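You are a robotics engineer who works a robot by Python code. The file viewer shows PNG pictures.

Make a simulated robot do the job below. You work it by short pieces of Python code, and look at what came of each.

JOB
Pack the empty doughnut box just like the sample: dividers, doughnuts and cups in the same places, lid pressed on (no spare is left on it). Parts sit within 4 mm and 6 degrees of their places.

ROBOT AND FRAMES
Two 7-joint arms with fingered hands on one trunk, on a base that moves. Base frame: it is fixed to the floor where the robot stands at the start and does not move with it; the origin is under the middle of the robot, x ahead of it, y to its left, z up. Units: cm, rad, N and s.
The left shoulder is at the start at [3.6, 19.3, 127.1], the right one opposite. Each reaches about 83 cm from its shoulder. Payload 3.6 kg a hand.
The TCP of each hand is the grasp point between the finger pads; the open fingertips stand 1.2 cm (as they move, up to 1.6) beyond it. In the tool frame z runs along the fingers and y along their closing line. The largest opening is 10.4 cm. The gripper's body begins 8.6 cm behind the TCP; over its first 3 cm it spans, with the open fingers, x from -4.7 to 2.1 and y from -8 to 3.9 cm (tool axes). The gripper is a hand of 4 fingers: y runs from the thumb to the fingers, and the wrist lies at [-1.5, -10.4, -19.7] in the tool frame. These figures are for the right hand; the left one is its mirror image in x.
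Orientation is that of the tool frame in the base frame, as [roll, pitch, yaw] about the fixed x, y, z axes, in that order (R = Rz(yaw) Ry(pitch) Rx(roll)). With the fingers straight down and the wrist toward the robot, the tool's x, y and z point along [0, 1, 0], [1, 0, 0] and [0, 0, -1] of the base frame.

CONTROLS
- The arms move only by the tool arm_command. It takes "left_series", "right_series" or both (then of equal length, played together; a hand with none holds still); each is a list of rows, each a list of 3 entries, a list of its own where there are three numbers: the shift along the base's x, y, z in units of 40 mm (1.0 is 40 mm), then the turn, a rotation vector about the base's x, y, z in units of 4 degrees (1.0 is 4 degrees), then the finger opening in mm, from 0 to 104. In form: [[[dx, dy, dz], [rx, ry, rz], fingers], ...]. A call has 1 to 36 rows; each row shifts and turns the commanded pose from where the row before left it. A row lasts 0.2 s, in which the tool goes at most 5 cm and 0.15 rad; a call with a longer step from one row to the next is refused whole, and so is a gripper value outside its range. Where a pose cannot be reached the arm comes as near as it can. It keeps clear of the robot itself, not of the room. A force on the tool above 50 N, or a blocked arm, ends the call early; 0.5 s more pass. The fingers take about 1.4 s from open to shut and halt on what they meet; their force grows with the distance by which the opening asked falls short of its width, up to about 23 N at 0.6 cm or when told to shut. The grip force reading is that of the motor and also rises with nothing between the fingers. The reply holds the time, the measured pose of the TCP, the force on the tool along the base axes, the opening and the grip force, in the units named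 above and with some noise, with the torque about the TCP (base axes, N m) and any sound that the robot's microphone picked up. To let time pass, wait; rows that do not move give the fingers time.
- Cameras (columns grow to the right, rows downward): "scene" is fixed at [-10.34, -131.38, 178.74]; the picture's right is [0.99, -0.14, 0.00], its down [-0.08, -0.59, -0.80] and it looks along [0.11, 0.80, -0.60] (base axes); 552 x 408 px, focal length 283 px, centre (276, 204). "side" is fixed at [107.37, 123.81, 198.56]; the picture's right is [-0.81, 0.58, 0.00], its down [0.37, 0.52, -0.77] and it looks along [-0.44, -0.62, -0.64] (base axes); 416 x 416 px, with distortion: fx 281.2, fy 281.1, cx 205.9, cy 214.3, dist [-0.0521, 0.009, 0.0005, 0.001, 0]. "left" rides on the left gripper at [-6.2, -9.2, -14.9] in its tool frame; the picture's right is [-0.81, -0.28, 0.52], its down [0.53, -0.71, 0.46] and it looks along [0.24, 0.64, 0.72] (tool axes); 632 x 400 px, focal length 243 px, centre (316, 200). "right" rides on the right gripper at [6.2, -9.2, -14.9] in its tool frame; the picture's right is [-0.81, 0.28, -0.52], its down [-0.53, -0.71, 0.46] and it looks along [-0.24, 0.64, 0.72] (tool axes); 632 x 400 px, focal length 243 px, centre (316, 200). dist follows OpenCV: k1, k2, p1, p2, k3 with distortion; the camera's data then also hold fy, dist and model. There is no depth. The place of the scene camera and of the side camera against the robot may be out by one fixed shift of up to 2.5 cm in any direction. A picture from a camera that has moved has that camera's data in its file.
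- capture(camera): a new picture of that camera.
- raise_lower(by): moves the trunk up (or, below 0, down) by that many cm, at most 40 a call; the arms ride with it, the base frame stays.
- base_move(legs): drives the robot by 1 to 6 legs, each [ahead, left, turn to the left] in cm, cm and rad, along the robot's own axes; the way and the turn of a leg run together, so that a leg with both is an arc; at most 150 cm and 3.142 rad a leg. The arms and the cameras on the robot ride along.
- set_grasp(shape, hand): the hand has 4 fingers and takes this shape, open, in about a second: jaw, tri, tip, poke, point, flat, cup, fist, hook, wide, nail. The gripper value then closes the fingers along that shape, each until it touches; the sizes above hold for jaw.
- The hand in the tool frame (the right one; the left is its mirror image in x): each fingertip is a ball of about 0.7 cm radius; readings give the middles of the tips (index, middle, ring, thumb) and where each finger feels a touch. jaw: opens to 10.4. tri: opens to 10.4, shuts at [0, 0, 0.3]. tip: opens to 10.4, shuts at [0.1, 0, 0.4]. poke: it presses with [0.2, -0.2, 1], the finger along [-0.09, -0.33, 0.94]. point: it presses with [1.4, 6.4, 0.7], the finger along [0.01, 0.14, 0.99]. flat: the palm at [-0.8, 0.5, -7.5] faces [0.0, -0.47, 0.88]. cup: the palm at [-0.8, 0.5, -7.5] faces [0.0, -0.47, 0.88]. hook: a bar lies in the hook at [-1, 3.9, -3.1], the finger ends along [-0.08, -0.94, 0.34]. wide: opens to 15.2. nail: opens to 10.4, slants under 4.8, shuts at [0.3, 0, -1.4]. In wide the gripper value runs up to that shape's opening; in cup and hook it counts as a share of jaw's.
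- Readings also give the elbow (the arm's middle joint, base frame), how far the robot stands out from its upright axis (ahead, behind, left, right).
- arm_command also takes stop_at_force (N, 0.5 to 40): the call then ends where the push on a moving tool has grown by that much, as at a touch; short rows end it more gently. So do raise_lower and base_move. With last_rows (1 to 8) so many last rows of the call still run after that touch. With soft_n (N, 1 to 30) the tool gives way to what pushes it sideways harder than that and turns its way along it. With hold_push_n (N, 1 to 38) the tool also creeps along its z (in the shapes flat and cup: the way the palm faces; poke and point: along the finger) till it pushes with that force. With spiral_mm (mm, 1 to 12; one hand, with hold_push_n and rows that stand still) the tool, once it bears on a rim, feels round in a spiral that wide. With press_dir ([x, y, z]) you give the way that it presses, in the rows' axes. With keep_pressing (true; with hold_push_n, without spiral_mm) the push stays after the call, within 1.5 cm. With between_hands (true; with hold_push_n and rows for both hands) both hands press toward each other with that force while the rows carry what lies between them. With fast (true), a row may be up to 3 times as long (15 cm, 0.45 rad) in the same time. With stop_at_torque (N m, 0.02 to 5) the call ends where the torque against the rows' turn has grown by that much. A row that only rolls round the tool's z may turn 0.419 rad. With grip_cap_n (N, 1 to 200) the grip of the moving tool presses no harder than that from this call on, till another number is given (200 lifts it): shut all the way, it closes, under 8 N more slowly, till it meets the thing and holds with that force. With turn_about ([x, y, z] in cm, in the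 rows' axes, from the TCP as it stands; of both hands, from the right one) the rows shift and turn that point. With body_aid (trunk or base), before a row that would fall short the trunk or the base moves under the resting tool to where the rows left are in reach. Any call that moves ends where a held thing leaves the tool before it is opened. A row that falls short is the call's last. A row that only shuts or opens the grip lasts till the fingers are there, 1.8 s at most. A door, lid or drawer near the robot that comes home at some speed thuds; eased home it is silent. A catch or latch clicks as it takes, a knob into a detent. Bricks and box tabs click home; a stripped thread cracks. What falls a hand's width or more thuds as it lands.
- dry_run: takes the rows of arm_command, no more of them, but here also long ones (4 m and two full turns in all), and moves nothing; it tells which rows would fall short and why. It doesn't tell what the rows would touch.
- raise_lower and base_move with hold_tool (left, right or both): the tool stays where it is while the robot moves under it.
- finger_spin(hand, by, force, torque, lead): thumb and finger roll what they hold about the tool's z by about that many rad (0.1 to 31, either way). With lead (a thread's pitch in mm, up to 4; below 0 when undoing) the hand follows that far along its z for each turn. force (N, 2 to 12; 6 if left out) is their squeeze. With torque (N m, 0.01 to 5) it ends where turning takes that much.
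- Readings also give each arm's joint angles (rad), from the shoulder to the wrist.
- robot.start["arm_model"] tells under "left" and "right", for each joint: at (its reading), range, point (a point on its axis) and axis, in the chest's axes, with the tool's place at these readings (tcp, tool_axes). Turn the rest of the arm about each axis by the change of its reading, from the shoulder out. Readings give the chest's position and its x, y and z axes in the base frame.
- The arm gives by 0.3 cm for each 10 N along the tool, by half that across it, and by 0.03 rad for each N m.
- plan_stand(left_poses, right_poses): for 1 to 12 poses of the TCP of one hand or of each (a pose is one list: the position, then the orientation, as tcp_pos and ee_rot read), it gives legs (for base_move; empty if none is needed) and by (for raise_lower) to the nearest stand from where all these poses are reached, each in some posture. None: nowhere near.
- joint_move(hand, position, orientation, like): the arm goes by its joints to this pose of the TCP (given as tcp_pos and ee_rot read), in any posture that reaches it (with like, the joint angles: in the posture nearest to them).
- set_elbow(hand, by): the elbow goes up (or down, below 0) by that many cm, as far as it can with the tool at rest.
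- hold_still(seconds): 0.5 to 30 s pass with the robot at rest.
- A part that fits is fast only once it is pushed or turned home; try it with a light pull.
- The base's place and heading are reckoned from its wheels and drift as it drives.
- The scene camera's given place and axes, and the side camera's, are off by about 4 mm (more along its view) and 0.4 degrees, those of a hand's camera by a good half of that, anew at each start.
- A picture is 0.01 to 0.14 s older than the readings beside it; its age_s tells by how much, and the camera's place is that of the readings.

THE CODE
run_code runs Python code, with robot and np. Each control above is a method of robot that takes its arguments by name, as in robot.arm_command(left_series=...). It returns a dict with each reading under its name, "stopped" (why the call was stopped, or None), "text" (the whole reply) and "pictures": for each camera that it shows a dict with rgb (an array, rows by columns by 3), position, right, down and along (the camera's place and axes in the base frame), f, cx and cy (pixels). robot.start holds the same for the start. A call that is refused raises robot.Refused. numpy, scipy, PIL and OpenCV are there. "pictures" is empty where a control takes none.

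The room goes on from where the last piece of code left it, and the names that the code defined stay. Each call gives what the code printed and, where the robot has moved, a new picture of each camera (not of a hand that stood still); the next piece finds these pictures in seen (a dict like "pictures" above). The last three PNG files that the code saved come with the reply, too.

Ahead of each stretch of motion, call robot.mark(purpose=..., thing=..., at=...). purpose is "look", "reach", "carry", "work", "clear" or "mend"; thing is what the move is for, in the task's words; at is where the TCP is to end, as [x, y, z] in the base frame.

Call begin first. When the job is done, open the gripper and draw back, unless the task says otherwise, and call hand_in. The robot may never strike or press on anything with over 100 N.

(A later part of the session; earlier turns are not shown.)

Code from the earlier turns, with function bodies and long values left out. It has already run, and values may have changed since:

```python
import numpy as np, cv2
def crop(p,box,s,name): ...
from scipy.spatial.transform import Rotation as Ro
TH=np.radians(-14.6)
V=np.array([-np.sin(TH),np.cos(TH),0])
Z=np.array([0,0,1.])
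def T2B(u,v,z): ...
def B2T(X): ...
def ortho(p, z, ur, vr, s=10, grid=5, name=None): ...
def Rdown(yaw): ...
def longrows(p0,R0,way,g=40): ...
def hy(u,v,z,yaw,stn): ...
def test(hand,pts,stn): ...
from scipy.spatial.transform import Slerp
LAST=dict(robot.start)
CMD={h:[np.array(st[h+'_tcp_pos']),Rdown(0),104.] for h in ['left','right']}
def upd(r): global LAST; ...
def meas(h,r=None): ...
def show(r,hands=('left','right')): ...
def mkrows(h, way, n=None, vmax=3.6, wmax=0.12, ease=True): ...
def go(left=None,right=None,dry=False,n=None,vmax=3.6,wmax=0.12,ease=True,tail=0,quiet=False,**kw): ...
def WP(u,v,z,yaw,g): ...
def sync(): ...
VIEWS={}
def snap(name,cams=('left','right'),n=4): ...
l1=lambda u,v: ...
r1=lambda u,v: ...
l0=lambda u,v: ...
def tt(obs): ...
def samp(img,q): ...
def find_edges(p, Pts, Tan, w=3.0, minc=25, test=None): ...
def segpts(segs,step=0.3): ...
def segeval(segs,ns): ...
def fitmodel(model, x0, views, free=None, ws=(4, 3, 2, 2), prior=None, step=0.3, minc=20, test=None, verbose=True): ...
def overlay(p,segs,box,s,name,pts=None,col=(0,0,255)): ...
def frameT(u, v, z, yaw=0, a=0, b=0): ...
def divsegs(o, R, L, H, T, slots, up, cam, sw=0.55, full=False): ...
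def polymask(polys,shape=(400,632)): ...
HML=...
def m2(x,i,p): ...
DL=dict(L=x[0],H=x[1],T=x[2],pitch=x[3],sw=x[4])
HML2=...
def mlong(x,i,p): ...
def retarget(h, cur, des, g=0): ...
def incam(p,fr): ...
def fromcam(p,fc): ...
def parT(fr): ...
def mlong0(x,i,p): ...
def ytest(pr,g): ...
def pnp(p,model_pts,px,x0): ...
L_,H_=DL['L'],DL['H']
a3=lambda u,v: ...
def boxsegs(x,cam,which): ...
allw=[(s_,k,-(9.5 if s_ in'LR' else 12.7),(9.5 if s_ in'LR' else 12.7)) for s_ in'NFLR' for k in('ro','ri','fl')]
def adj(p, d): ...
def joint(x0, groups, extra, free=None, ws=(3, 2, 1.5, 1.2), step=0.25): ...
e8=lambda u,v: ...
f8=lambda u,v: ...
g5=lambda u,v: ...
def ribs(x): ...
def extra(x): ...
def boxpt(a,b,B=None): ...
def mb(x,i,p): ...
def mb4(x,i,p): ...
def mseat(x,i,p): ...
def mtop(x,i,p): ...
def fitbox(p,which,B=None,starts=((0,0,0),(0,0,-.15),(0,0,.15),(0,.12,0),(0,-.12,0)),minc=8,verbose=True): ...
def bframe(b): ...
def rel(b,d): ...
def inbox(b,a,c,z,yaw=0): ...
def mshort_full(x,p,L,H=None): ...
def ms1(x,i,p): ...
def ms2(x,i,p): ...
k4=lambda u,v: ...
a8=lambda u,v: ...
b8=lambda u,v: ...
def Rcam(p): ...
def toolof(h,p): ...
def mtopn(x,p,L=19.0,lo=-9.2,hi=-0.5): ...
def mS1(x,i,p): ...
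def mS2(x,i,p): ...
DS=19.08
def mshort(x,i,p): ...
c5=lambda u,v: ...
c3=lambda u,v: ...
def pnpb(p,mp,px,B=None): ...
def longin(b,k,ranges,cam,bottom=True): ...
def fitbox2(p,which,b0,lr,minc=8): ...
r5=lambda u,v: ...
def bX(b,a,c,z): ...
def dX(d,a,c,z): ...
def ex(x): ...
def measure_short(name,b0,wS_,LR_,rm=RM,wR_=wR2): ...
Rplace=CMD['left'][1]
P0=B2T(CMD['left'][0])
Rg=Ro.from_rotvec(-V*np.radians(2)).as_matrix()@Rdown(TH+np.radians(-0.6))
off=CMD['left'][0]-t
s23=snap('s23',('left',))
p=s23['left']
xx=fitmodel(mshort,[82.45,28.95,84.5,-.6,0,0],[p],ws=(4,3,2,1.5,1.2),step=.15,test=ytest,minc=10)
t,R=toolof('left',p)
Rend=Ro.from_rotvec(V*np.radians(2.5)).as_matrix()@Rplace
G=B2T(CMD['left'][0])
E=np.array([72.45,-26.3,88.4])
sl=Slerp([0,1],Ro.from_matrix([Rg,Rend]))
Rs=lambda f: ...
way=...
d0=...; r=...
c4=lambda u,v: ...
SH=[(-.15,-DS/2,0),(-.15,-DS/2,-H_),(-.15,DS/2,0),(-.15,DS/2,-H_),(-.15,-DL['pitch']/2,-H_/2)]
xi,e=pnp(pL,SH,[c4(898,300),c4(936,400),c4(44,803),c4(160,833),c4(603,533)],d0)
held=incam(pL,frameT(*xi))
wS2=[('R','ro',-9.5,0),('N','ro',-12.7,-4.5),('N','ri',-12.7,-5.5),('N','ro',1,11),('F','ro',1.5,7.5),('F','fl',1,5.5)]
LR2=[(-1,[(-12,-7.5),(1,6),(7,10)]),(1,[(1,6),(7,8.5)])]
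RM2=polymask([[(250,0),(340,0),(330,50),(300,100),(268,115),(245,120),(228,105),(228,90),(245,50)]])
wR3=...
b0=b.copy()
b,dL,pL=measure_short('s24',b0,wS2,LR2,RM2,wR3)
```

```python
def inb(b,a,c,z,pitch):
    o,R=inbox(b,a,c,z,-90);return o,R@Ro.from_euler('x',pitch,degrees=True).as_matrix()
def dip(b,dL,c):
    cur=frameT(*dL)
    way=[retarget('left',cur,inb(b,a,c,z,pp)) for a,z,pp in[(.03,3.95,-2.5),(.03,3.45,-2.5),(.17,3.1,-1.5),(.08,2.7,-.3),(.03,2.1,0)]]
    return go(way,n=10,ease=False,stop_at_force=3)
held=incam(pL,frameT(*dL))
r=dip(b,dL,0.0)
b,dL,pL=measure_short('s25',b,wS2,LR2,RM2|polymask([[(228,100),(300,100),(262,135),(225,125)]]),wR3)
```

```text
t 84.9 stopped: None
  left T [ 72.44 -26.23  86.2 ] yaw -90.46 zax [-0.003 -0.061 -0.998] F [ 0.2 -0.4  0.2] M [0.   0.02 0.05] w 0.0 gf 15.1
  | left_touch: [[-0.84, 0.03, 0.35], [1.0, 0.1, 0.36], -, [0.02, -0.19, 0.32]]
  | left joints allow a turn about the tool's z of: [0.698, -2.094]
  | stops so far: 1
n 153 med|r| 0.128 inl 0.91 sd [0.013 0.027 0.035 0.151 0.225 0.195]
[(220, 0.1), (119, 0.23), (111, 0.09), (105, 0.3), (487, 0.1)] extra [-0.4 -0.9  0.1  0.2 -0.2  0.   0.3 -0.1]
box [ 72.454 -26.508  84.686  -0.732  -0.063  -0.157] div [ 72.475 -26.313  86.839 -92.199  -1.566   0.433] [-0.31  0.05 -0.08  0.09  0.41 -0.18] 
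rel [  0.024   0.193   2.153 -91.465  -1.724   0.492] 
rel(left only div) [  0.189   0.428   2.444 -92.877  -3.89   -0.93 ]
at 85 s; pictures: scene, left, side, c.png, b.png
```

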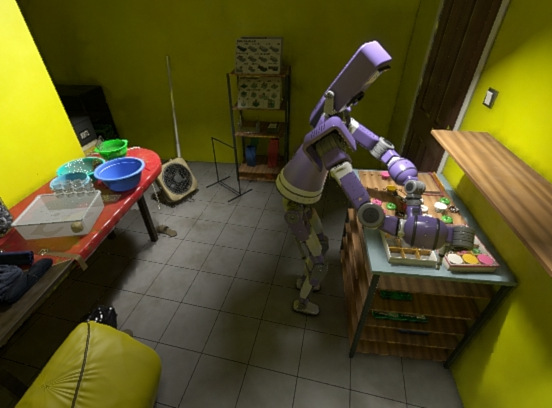

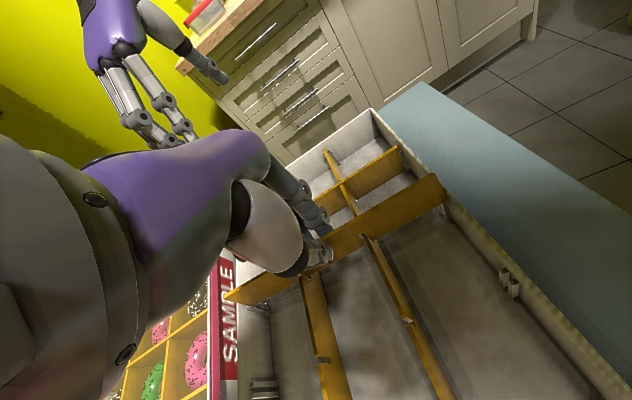

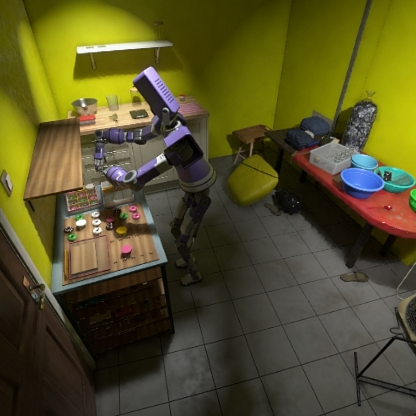

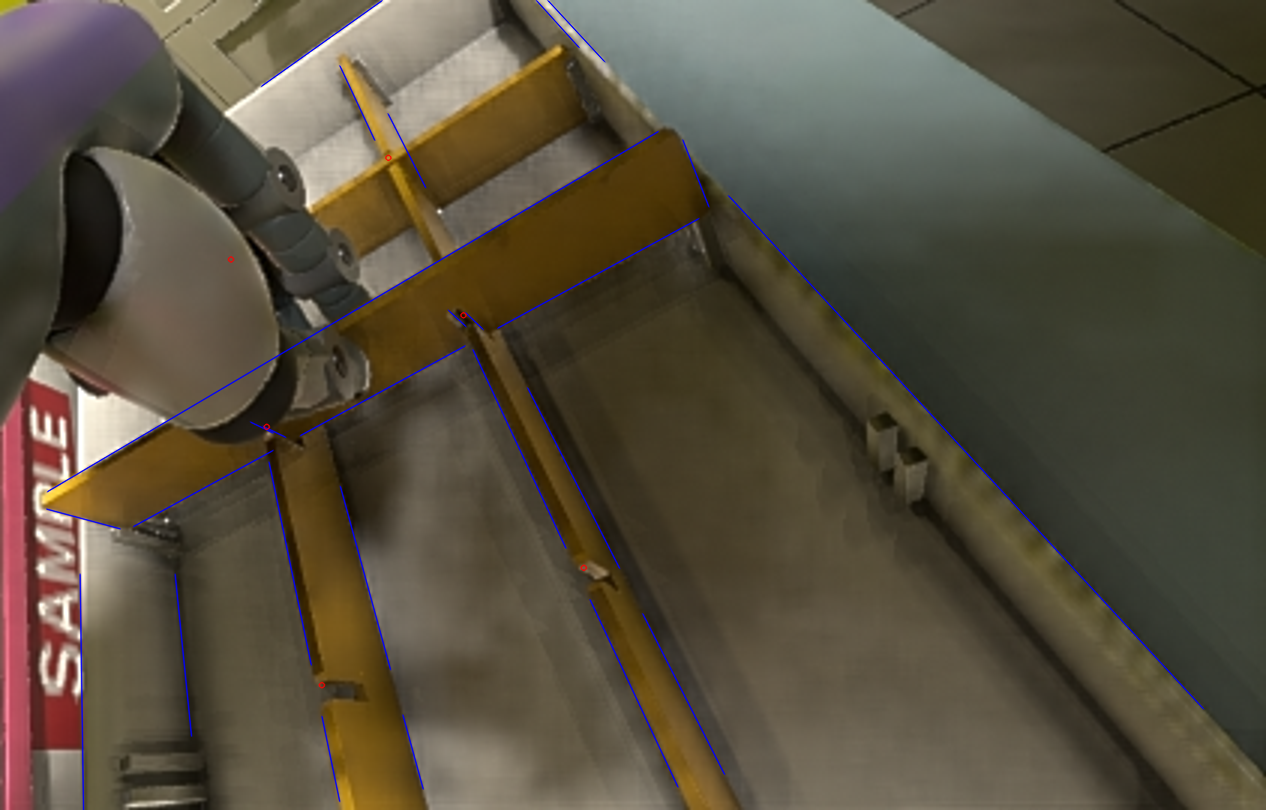

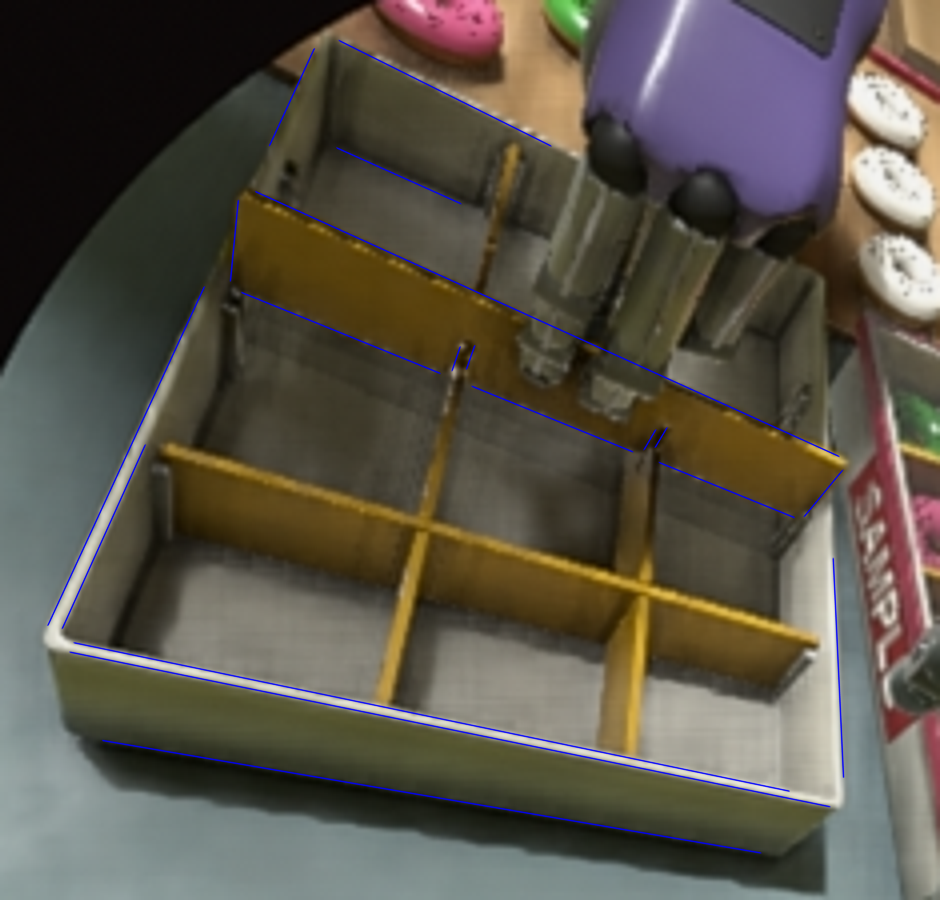

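```python
c=CMD['left']
R1=Ro.from_rotvec(Z*np.radians(1.0)).as_matrix()@c[1]
p1=c[0]-0.22*V+0.1*Z
r=go([(p1,R1,0),(p1-0.65*Z,R1,0)],n=5,ease=False,stop_at_force=3)
b,dL,pL=measure_short('s26',b,wS2,LR2,RM2|polymask([[(228,100),(300,100),(262,140),(222,130)]]),wR3)
```

```text
t 86.3 stopped: None
  left T [ 72.38 -26.47  85.81] yaw -89.60 zax [-0.003 -0.061 -0.998] F [-0.2  1.   0.1] M [ 0.04  0.01 -0.02] w 0.0 gf 15.5
  | left_touch: [[-0.87, -0.07, 0.37], [1.04, 0.1, 0.39], -, [0.11, -0.23, 0.34]]
  | left joints allow a turn about the tool's z of: [0.698, -2.094]
  | stops so far: 1
n 121 med|r| 0.123 inl 0.95 sd [0.042 0.038 0.051 0.313 0.466 0.284]
[(219, 0.09), (121, 0.25), (86, 0.1), (92, 0.16), (481, 0.1)] extra [-0.1 -1.   0.1  0.   0.   0.1  0.3 -0. ]
box [ 72.493 -26.385  84.661  -0.769  -0.023  -0.169] div [ 72.431 -26.46   86.328 -90.799   1.026   1.077] [-0.32 -0.02  0.01  0.12  0.42 -0.15] 
rel [ -0.057  -0.077   1.667 -90.03    0.857   1.1  ] 
rel(left only div) [ -0.114   0.012   1.774 -90.262   0.415   0.49 ]
at 86 s; pictures: scene, left, side, c.png, b.png
```

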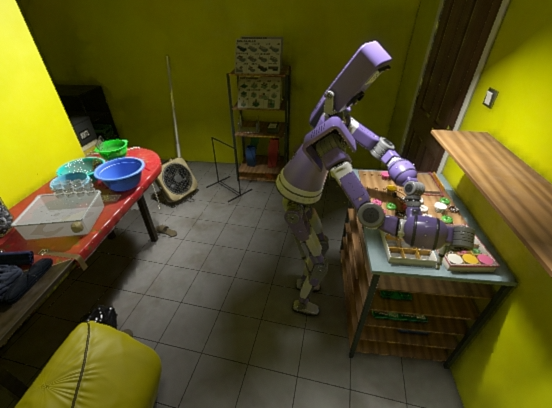

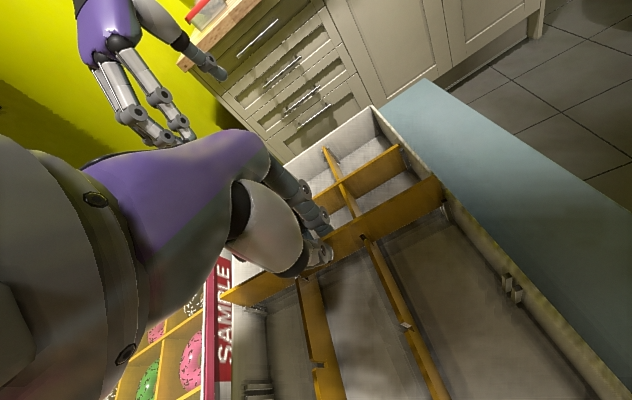

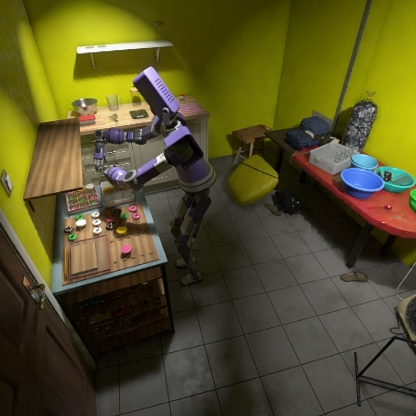

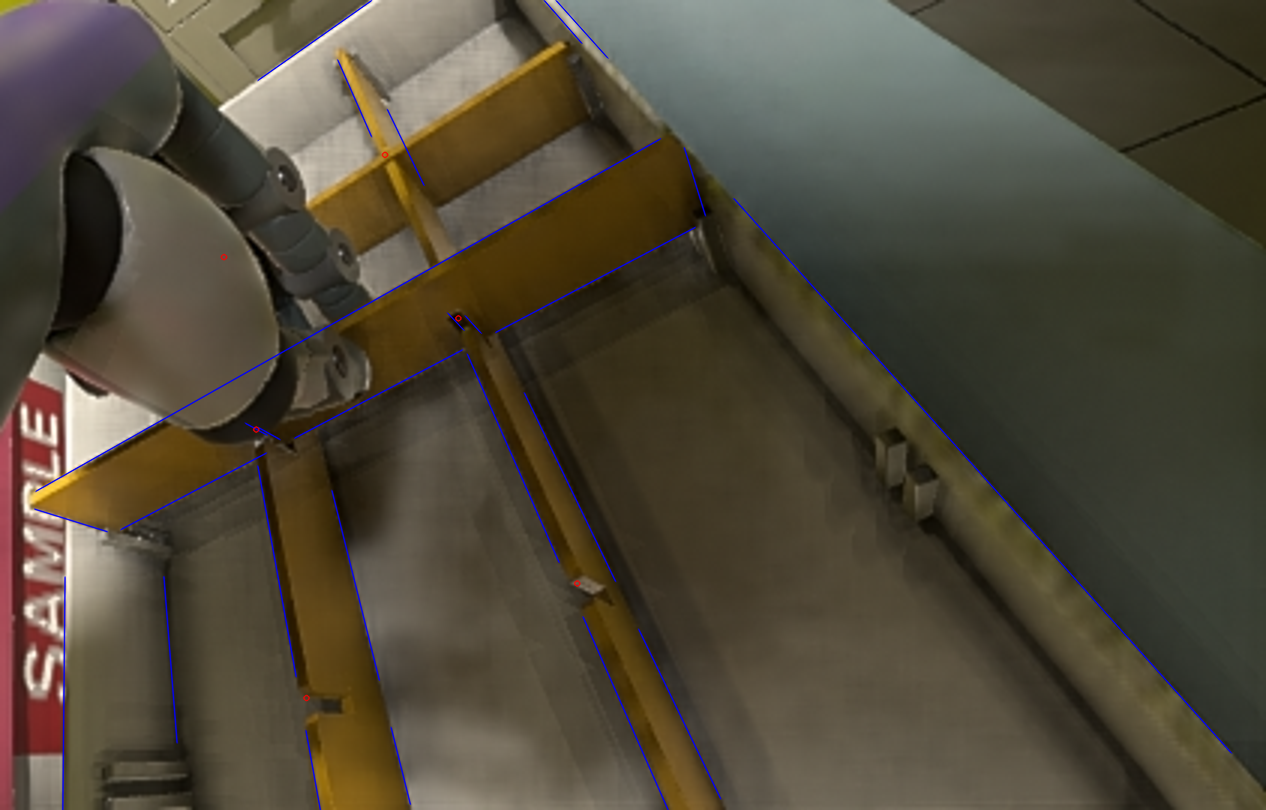

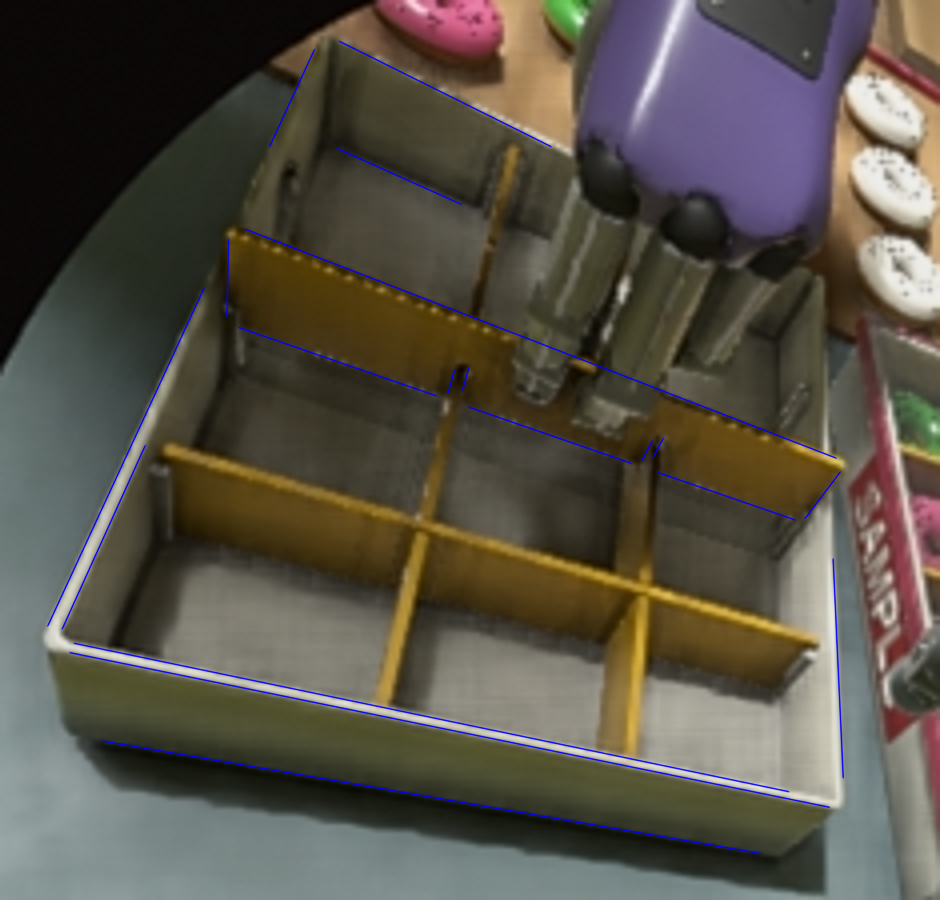

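```python
c=CMD['left']
r=go([(c[0]-2.6*Z+0.03*V,c[1],0)],n=8,ease=False,stop_at_force=4)
s27=snap('s27');pL=s27['left']
print(parT(fromcam(pL,held)).round(2))
crop(pL,(200,60,560,400),4,'c.png');crop(s27['right'],(95,20,330,245),4,'b.png')
```

```text
t 88.6 stopped: stopped in row 8 (left hand): the force on the tool changed by as much as was asked; the commanded pose now lies on the row's line, as far along as the tool got
  left T [ 72.34 -26.45  83.65] yaw -89.53 zax [-0.006 -0.059 -0.998] F [ 0.3 -0.1  1.7] M [0.01 0.02 0.02] w 0.0 gf 15.2
  | left_touch: [[-0.82, 0.05, 0.38], [0.96, 0.01, 0.29], -, [0.1, -0.22, 0.3]]
  | left joints allow a turn about the tool's z of: [0.524, 0.0]
  | stops so far: 1
  | stopped in row 8 (left hand): the force on the tool changed by as much as was asked; the commanded pose now lies on the row's line, as far along as the tool got
[ 72.51 -26.5   84.11 -90.05   0.01   0.19]
at 89 s; pictures: scene, left, side, c.png, b.png
```

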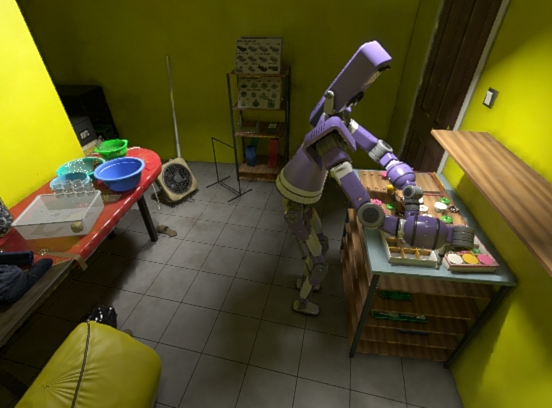

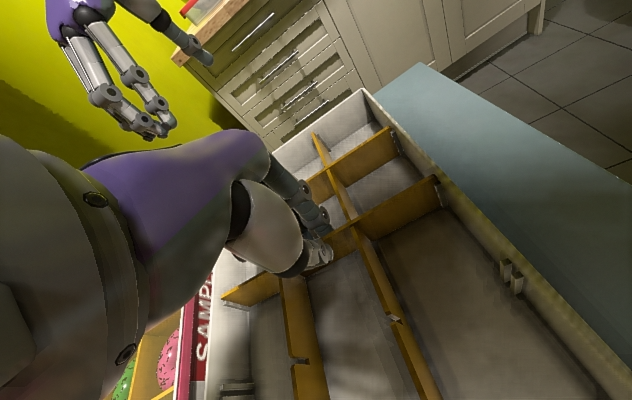

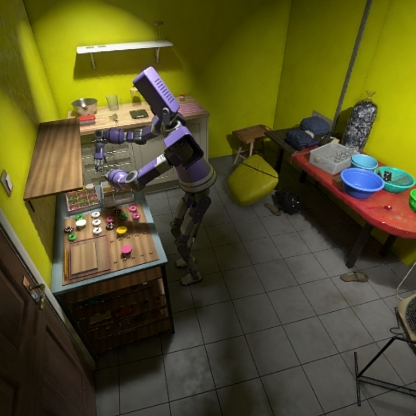

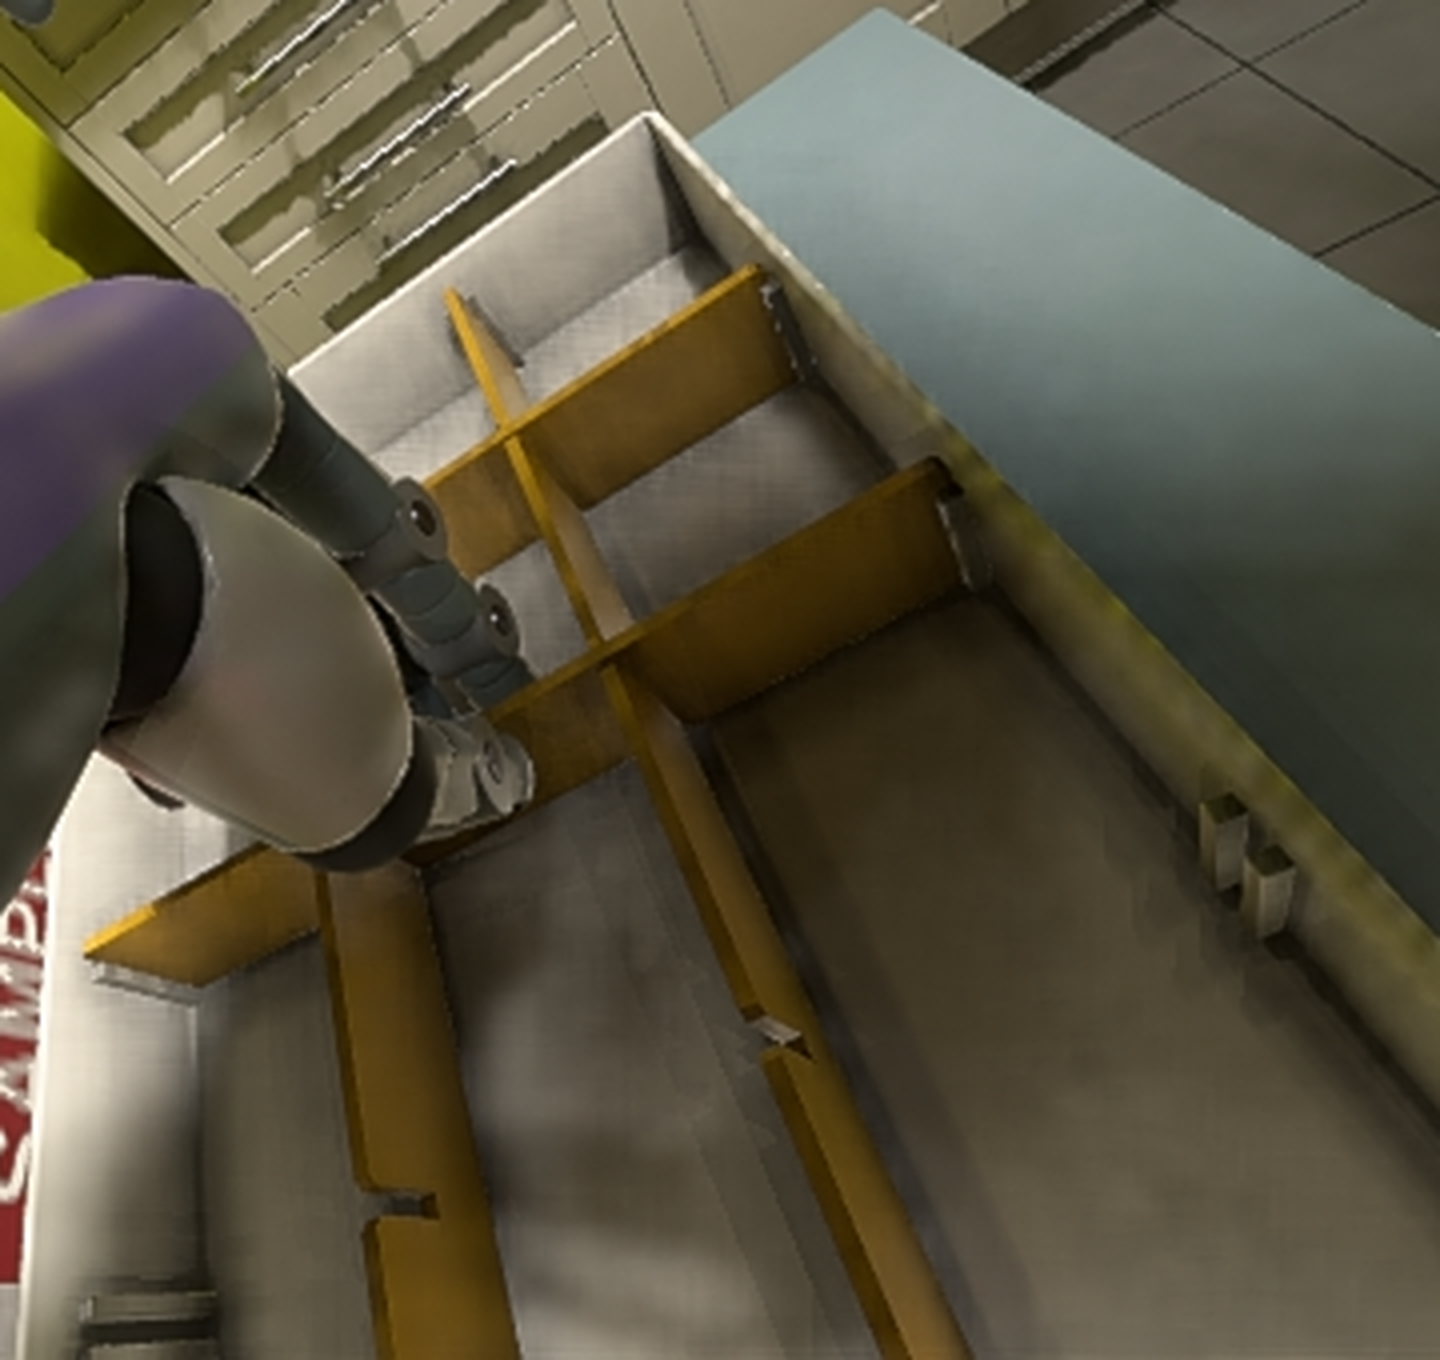

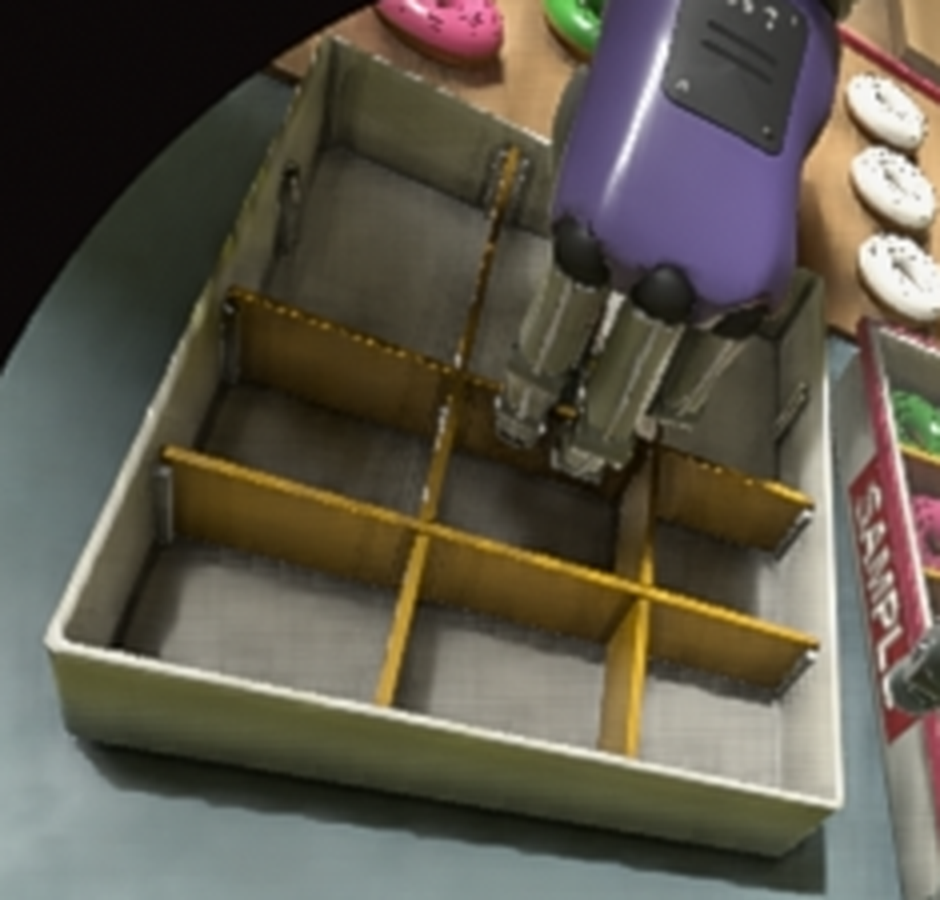

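```python
Rplace=CMD['left'][1];P0=B2T(CMD['left'][0])
Rg=Ro.from_rotvec(-V*np.radians(4)).as_matrix()@Rdown(TH+np.radians(-0.6))
sl=Slerp([0,1],Ro.from_matrix([Rplace,Rg]));Rs=lambda f:sl(f).as_matrix()
way=[(T2B(P0[0],P0[1],86.6),Rplace,16),(T2B(74,-20,89),Rs(.1),16),(T2B(81,2,90),Rs(.55),16),(T2B(93,26,89.5),Rg,16)]
r=go(way,dry=True)
if 'every row' in r['text']:
    robot.mark(purpose='clear',thing='second short divider',at=[float(a) for a in way[0][0]])
    upd(robot.arm_command(left_series=[[[0,0,0],[0,0,0],16]]));CMD['left'][2]=16
    robot.mark(purpose='reach',thing='third short divider',at=[float(a) for a in T2B(106.9,30,84.1)])
    r=go(way,vmax=3.6)
    s28=snap('s28')
    r=upd(robot.raise_lower(by=-10,hold_tool='both'));print(r['text']);show(r)
    s29=snap('s29',('left','right','scene','side'))
    crop(s29['scene'],(260,150,400,340),5,'a.png');crop(s29['side'],(120,170,260,310),6,'b.png')
    go([(T2B(106.8,30,87.5),Rg,14),(T2B(106.8,30,84.1),Rg,14)],dry=True)
```

```text
21 rows: every row is in reach
t 94.8 stopped: None
  left T [93.18 25.93 89.26] yaw -0.42 zax [ 0.07   0.004 -0.998] F [ 0.2 -0.6 -0.2] M [0.01 0.01 0.02] w 1.69 gf 0.2
  | left joints allow a turn about the tool's z of: [0.175, -1.745]
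  | stops so far: 1
time: 97.0
left_tcp_pos: [96.6, 1.66, 89.45]
left_ee_rot: [3.07, 0.0, 1.308]
left_wrist_force: [-0.3, 0.9, -0.1]
left_moment: [-0.01, 0.02, 0.01]
left_grip_width: 1.69
left_finger_force: 0.1
left_shape: tri
left_fingertips: [[-0.88, 1.5, 0.37], [0.92, 1.48, 0.44], [2.55, -0.73, -5.63], [0.03, -1.5, 0.32]]
left_joint angles: [1.546, 1.124, -1.126, 1.674, 0.908, -0.97, 0.707]
left_elbow: [64.17, 25.4, 109.34]
right_tcp_pos: [63.63, -64.41, 93.24]
right_ee_rot: [3.14, -0.003, 2.481]
right_wrist_force: [-0.9, 0.1, 0.8]
right_moment: [-0.01, -0.03, 0.01]
right_grip_width: 10.39
right_finger_force: 0.1
right_shape: jaw
right_fingertips: [[0.64, 5.75, 0.25], [-1.03, 6.01, 0.4], [-2.78, 5.9, 0.0], [0.07, -5.91, 0.19]]
right_joint angles: [1.166, 0.895, -0.094, 1.333, 1.489, -1.808, -1.148]
right_elbow: [35.28, -59.64, 102.33]
trunk travel left (down, up): [-39.5, 14.1]
robot x, y, heading: [28.89, -11.31, -0.326]
stands out: [65.2, 26.0, 53.3, 56.9]
chest position: [33.83, -13.33, 117.19]
chest axes: [[0.8317, -0.2805, -0.4791], [0.3195, 0.9476, 0.0], [0.454, -0.1531, 0.8777]]
stops so far: 1
t 97.0 stopped: None
  left T [93.06 25.96 89.45] yaw -0.46 zax [ 0.072 -0.001 -0.997] F [-0.5  0.8 -0.1] M [-0.01  0.02  0.01] w 1.69 gf 0.1
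  right T [ 77.81 -46.29  93.24] yaw 66.75 zax [-0.002  0.003 -1.   ] F [-0.9 -0.1  0.8] M [-0.   -0.03  0.01] w 10.39 gf 0.1
  | stops so far: 1
8 rows: every row is in reach
at 97 s; pictures: scene, left, side, a.png, b.png
```

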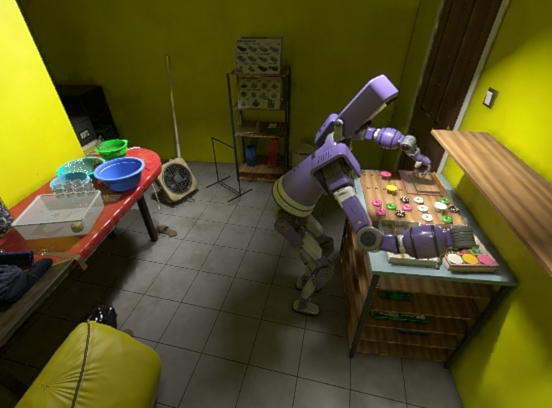

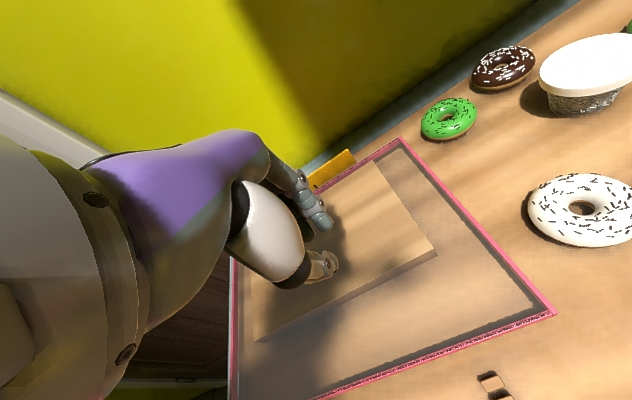

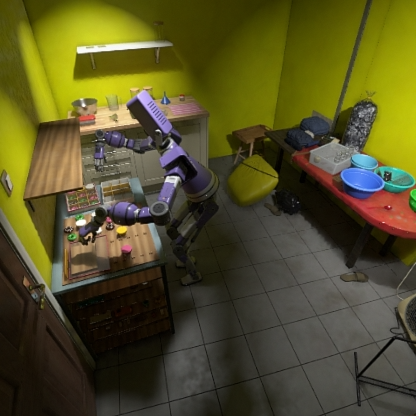

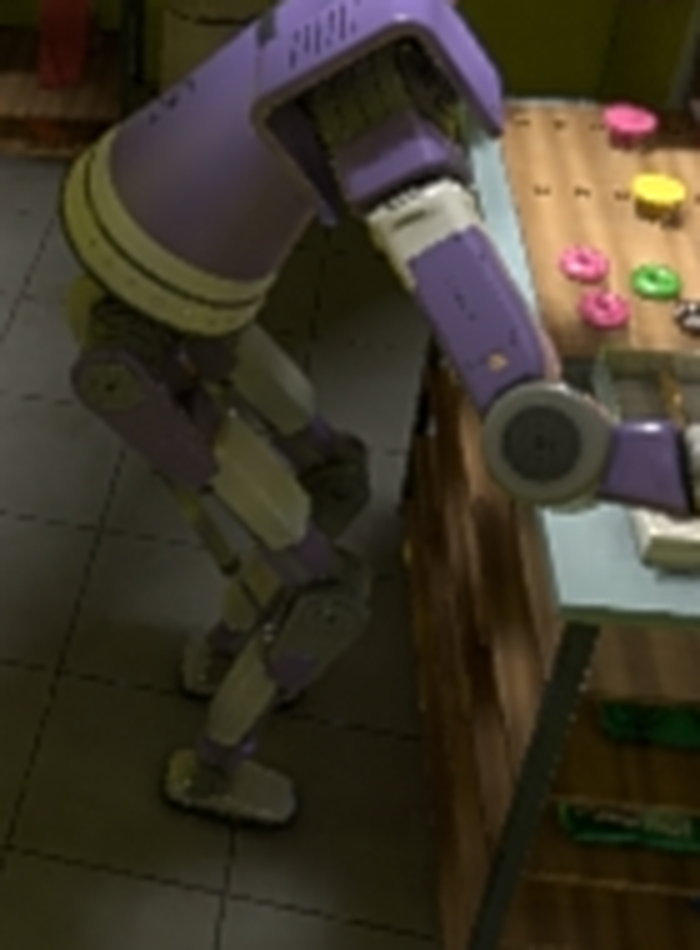

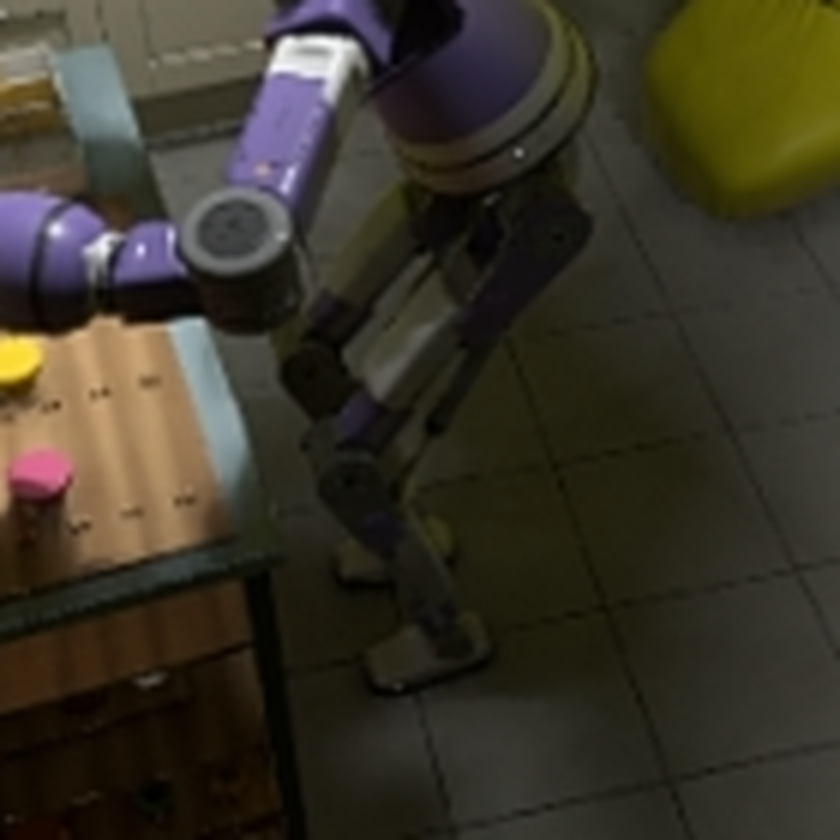

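```python
sync();CMD['left'][1]=Rg
pL=s29['left']
crop(pL,(290,0,632,210),4,'a.png')
ortho(pL,80.6,(98,120),(-8,28),30,grid=2,name='b.png')
ortho(VIEWS['s2L'],80.6,(98,120),(10,50),30,grid=2,name='c.png')
```

```text
at 97 s; pictures: a.png, b.png, c.png
```

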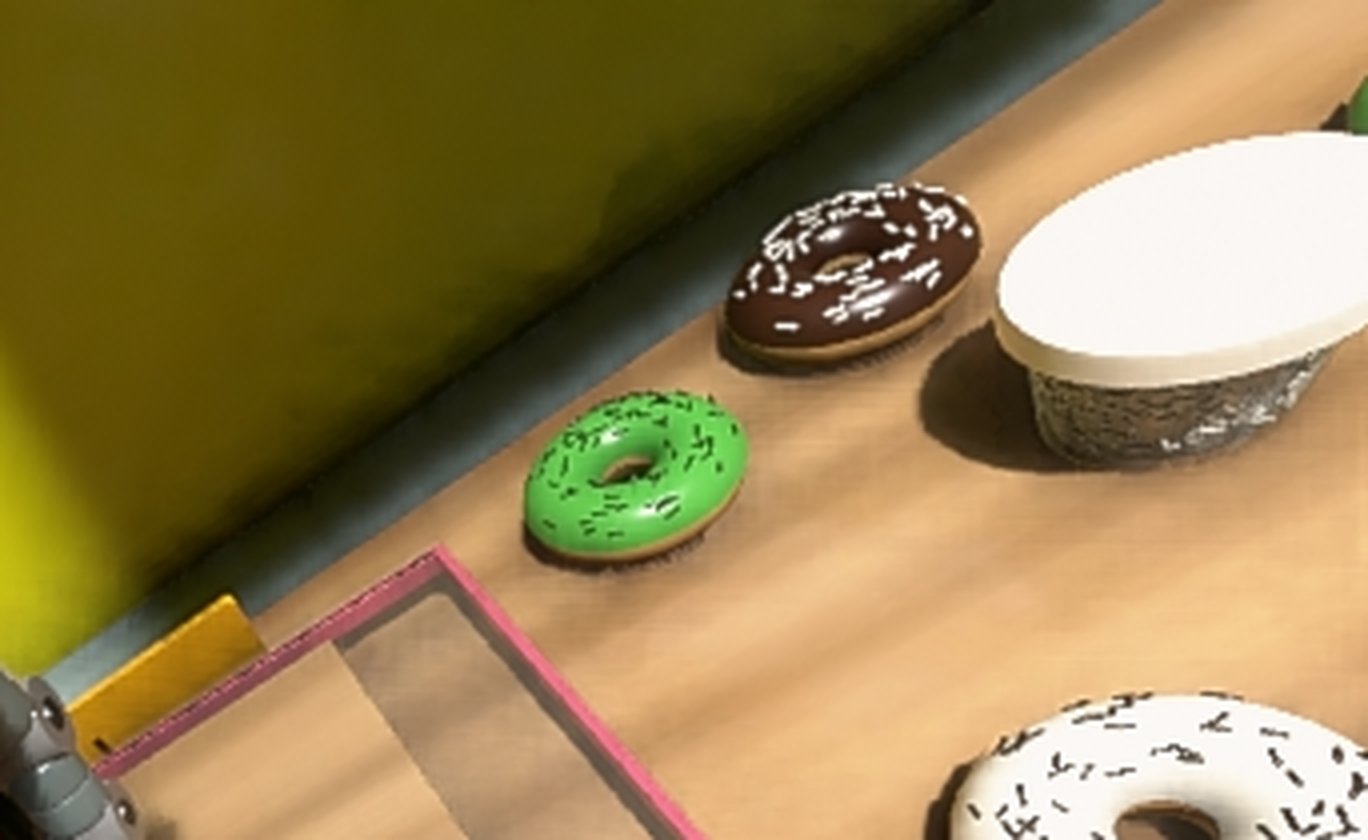

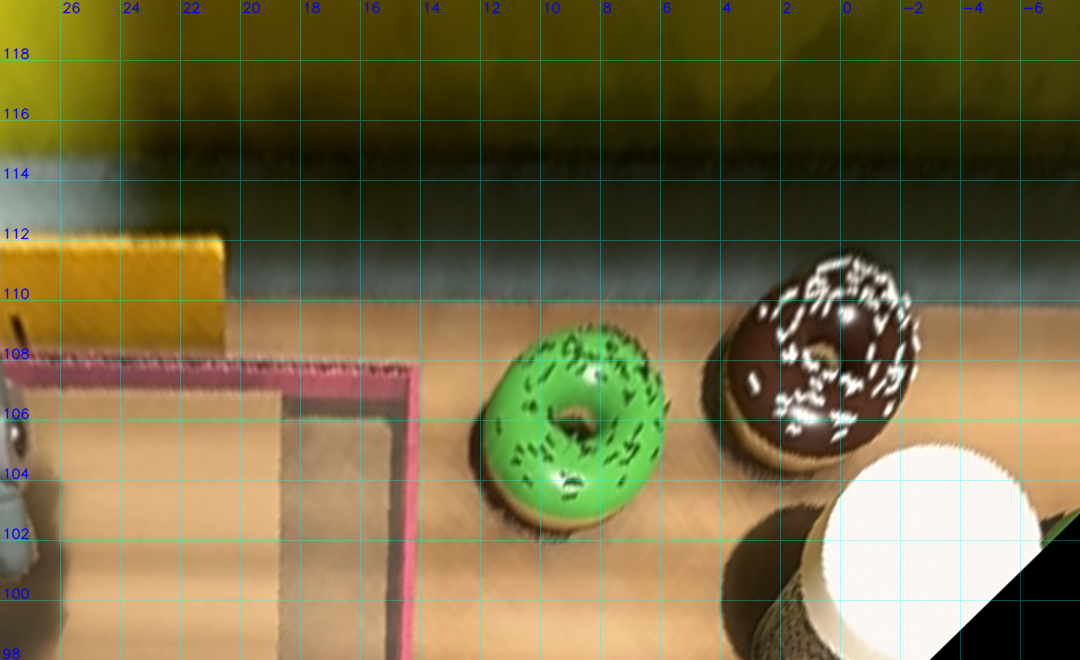

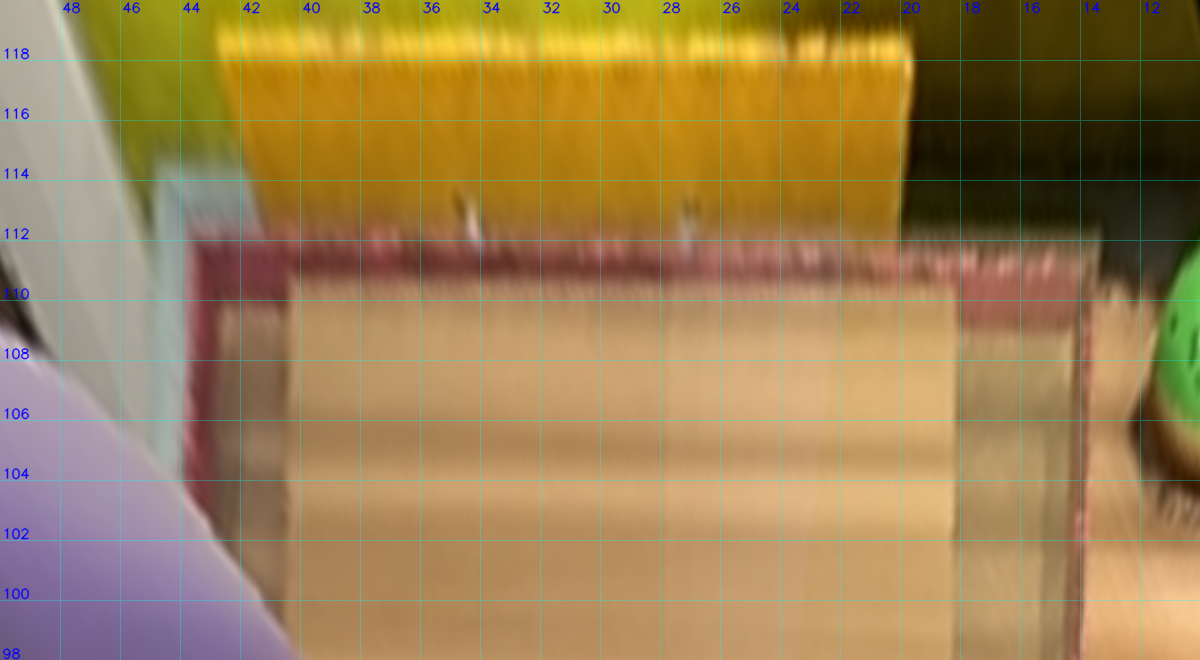

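```python
Rg=Ro.from_rotvec(-V*np.radians(3)).as_matrix()@Rdown(TH+np.radians(-0.6))
r=go([(T2B(103,29,88.5),Rg,14),(T2B(106.9,30,86.6),Rg,12)],vmax=3.2)
s30=snap('s30',('left',));pL=s30['left'];pL['mask']=HML
d=fitmodel(mshort,[107.0,30.0,84.5,-.55,0,0],[pL],ws=(4,3,2,1.5,1.2),step=.15,minc=10,test=ytest);print(d.round(3))
t,R=toolof('left',pL);print('tcp by cam',B2T(t).round(2))
overlay(pL,mshort(d,0,pL),(200,100,560,400),4,'a.png')
```

```text
t 98.7 stopped: None
  left T [106.96  29.78  86.5 ] yaw -0.63 zax [ 0.055  0.    -0.999] F [-0.9 -0.   0.1] M [-0.    0.01 -0.01] w 1.12 gf 0.1
  | left joints allow a turn about the tool's z of: [0.0, -0.873]
  | stops so far: 1
n 187 med|r| 0.199 inl 0.8 sd [0.024 0.026 0.038 0.184 0.318 0.184]
[106.944  30.021  84.723  -0.972   0.38    0.74 ]
tcp by cam [106.91  29.8   86.45]
at 99 s; pictures: scene, left, side, a.png
```

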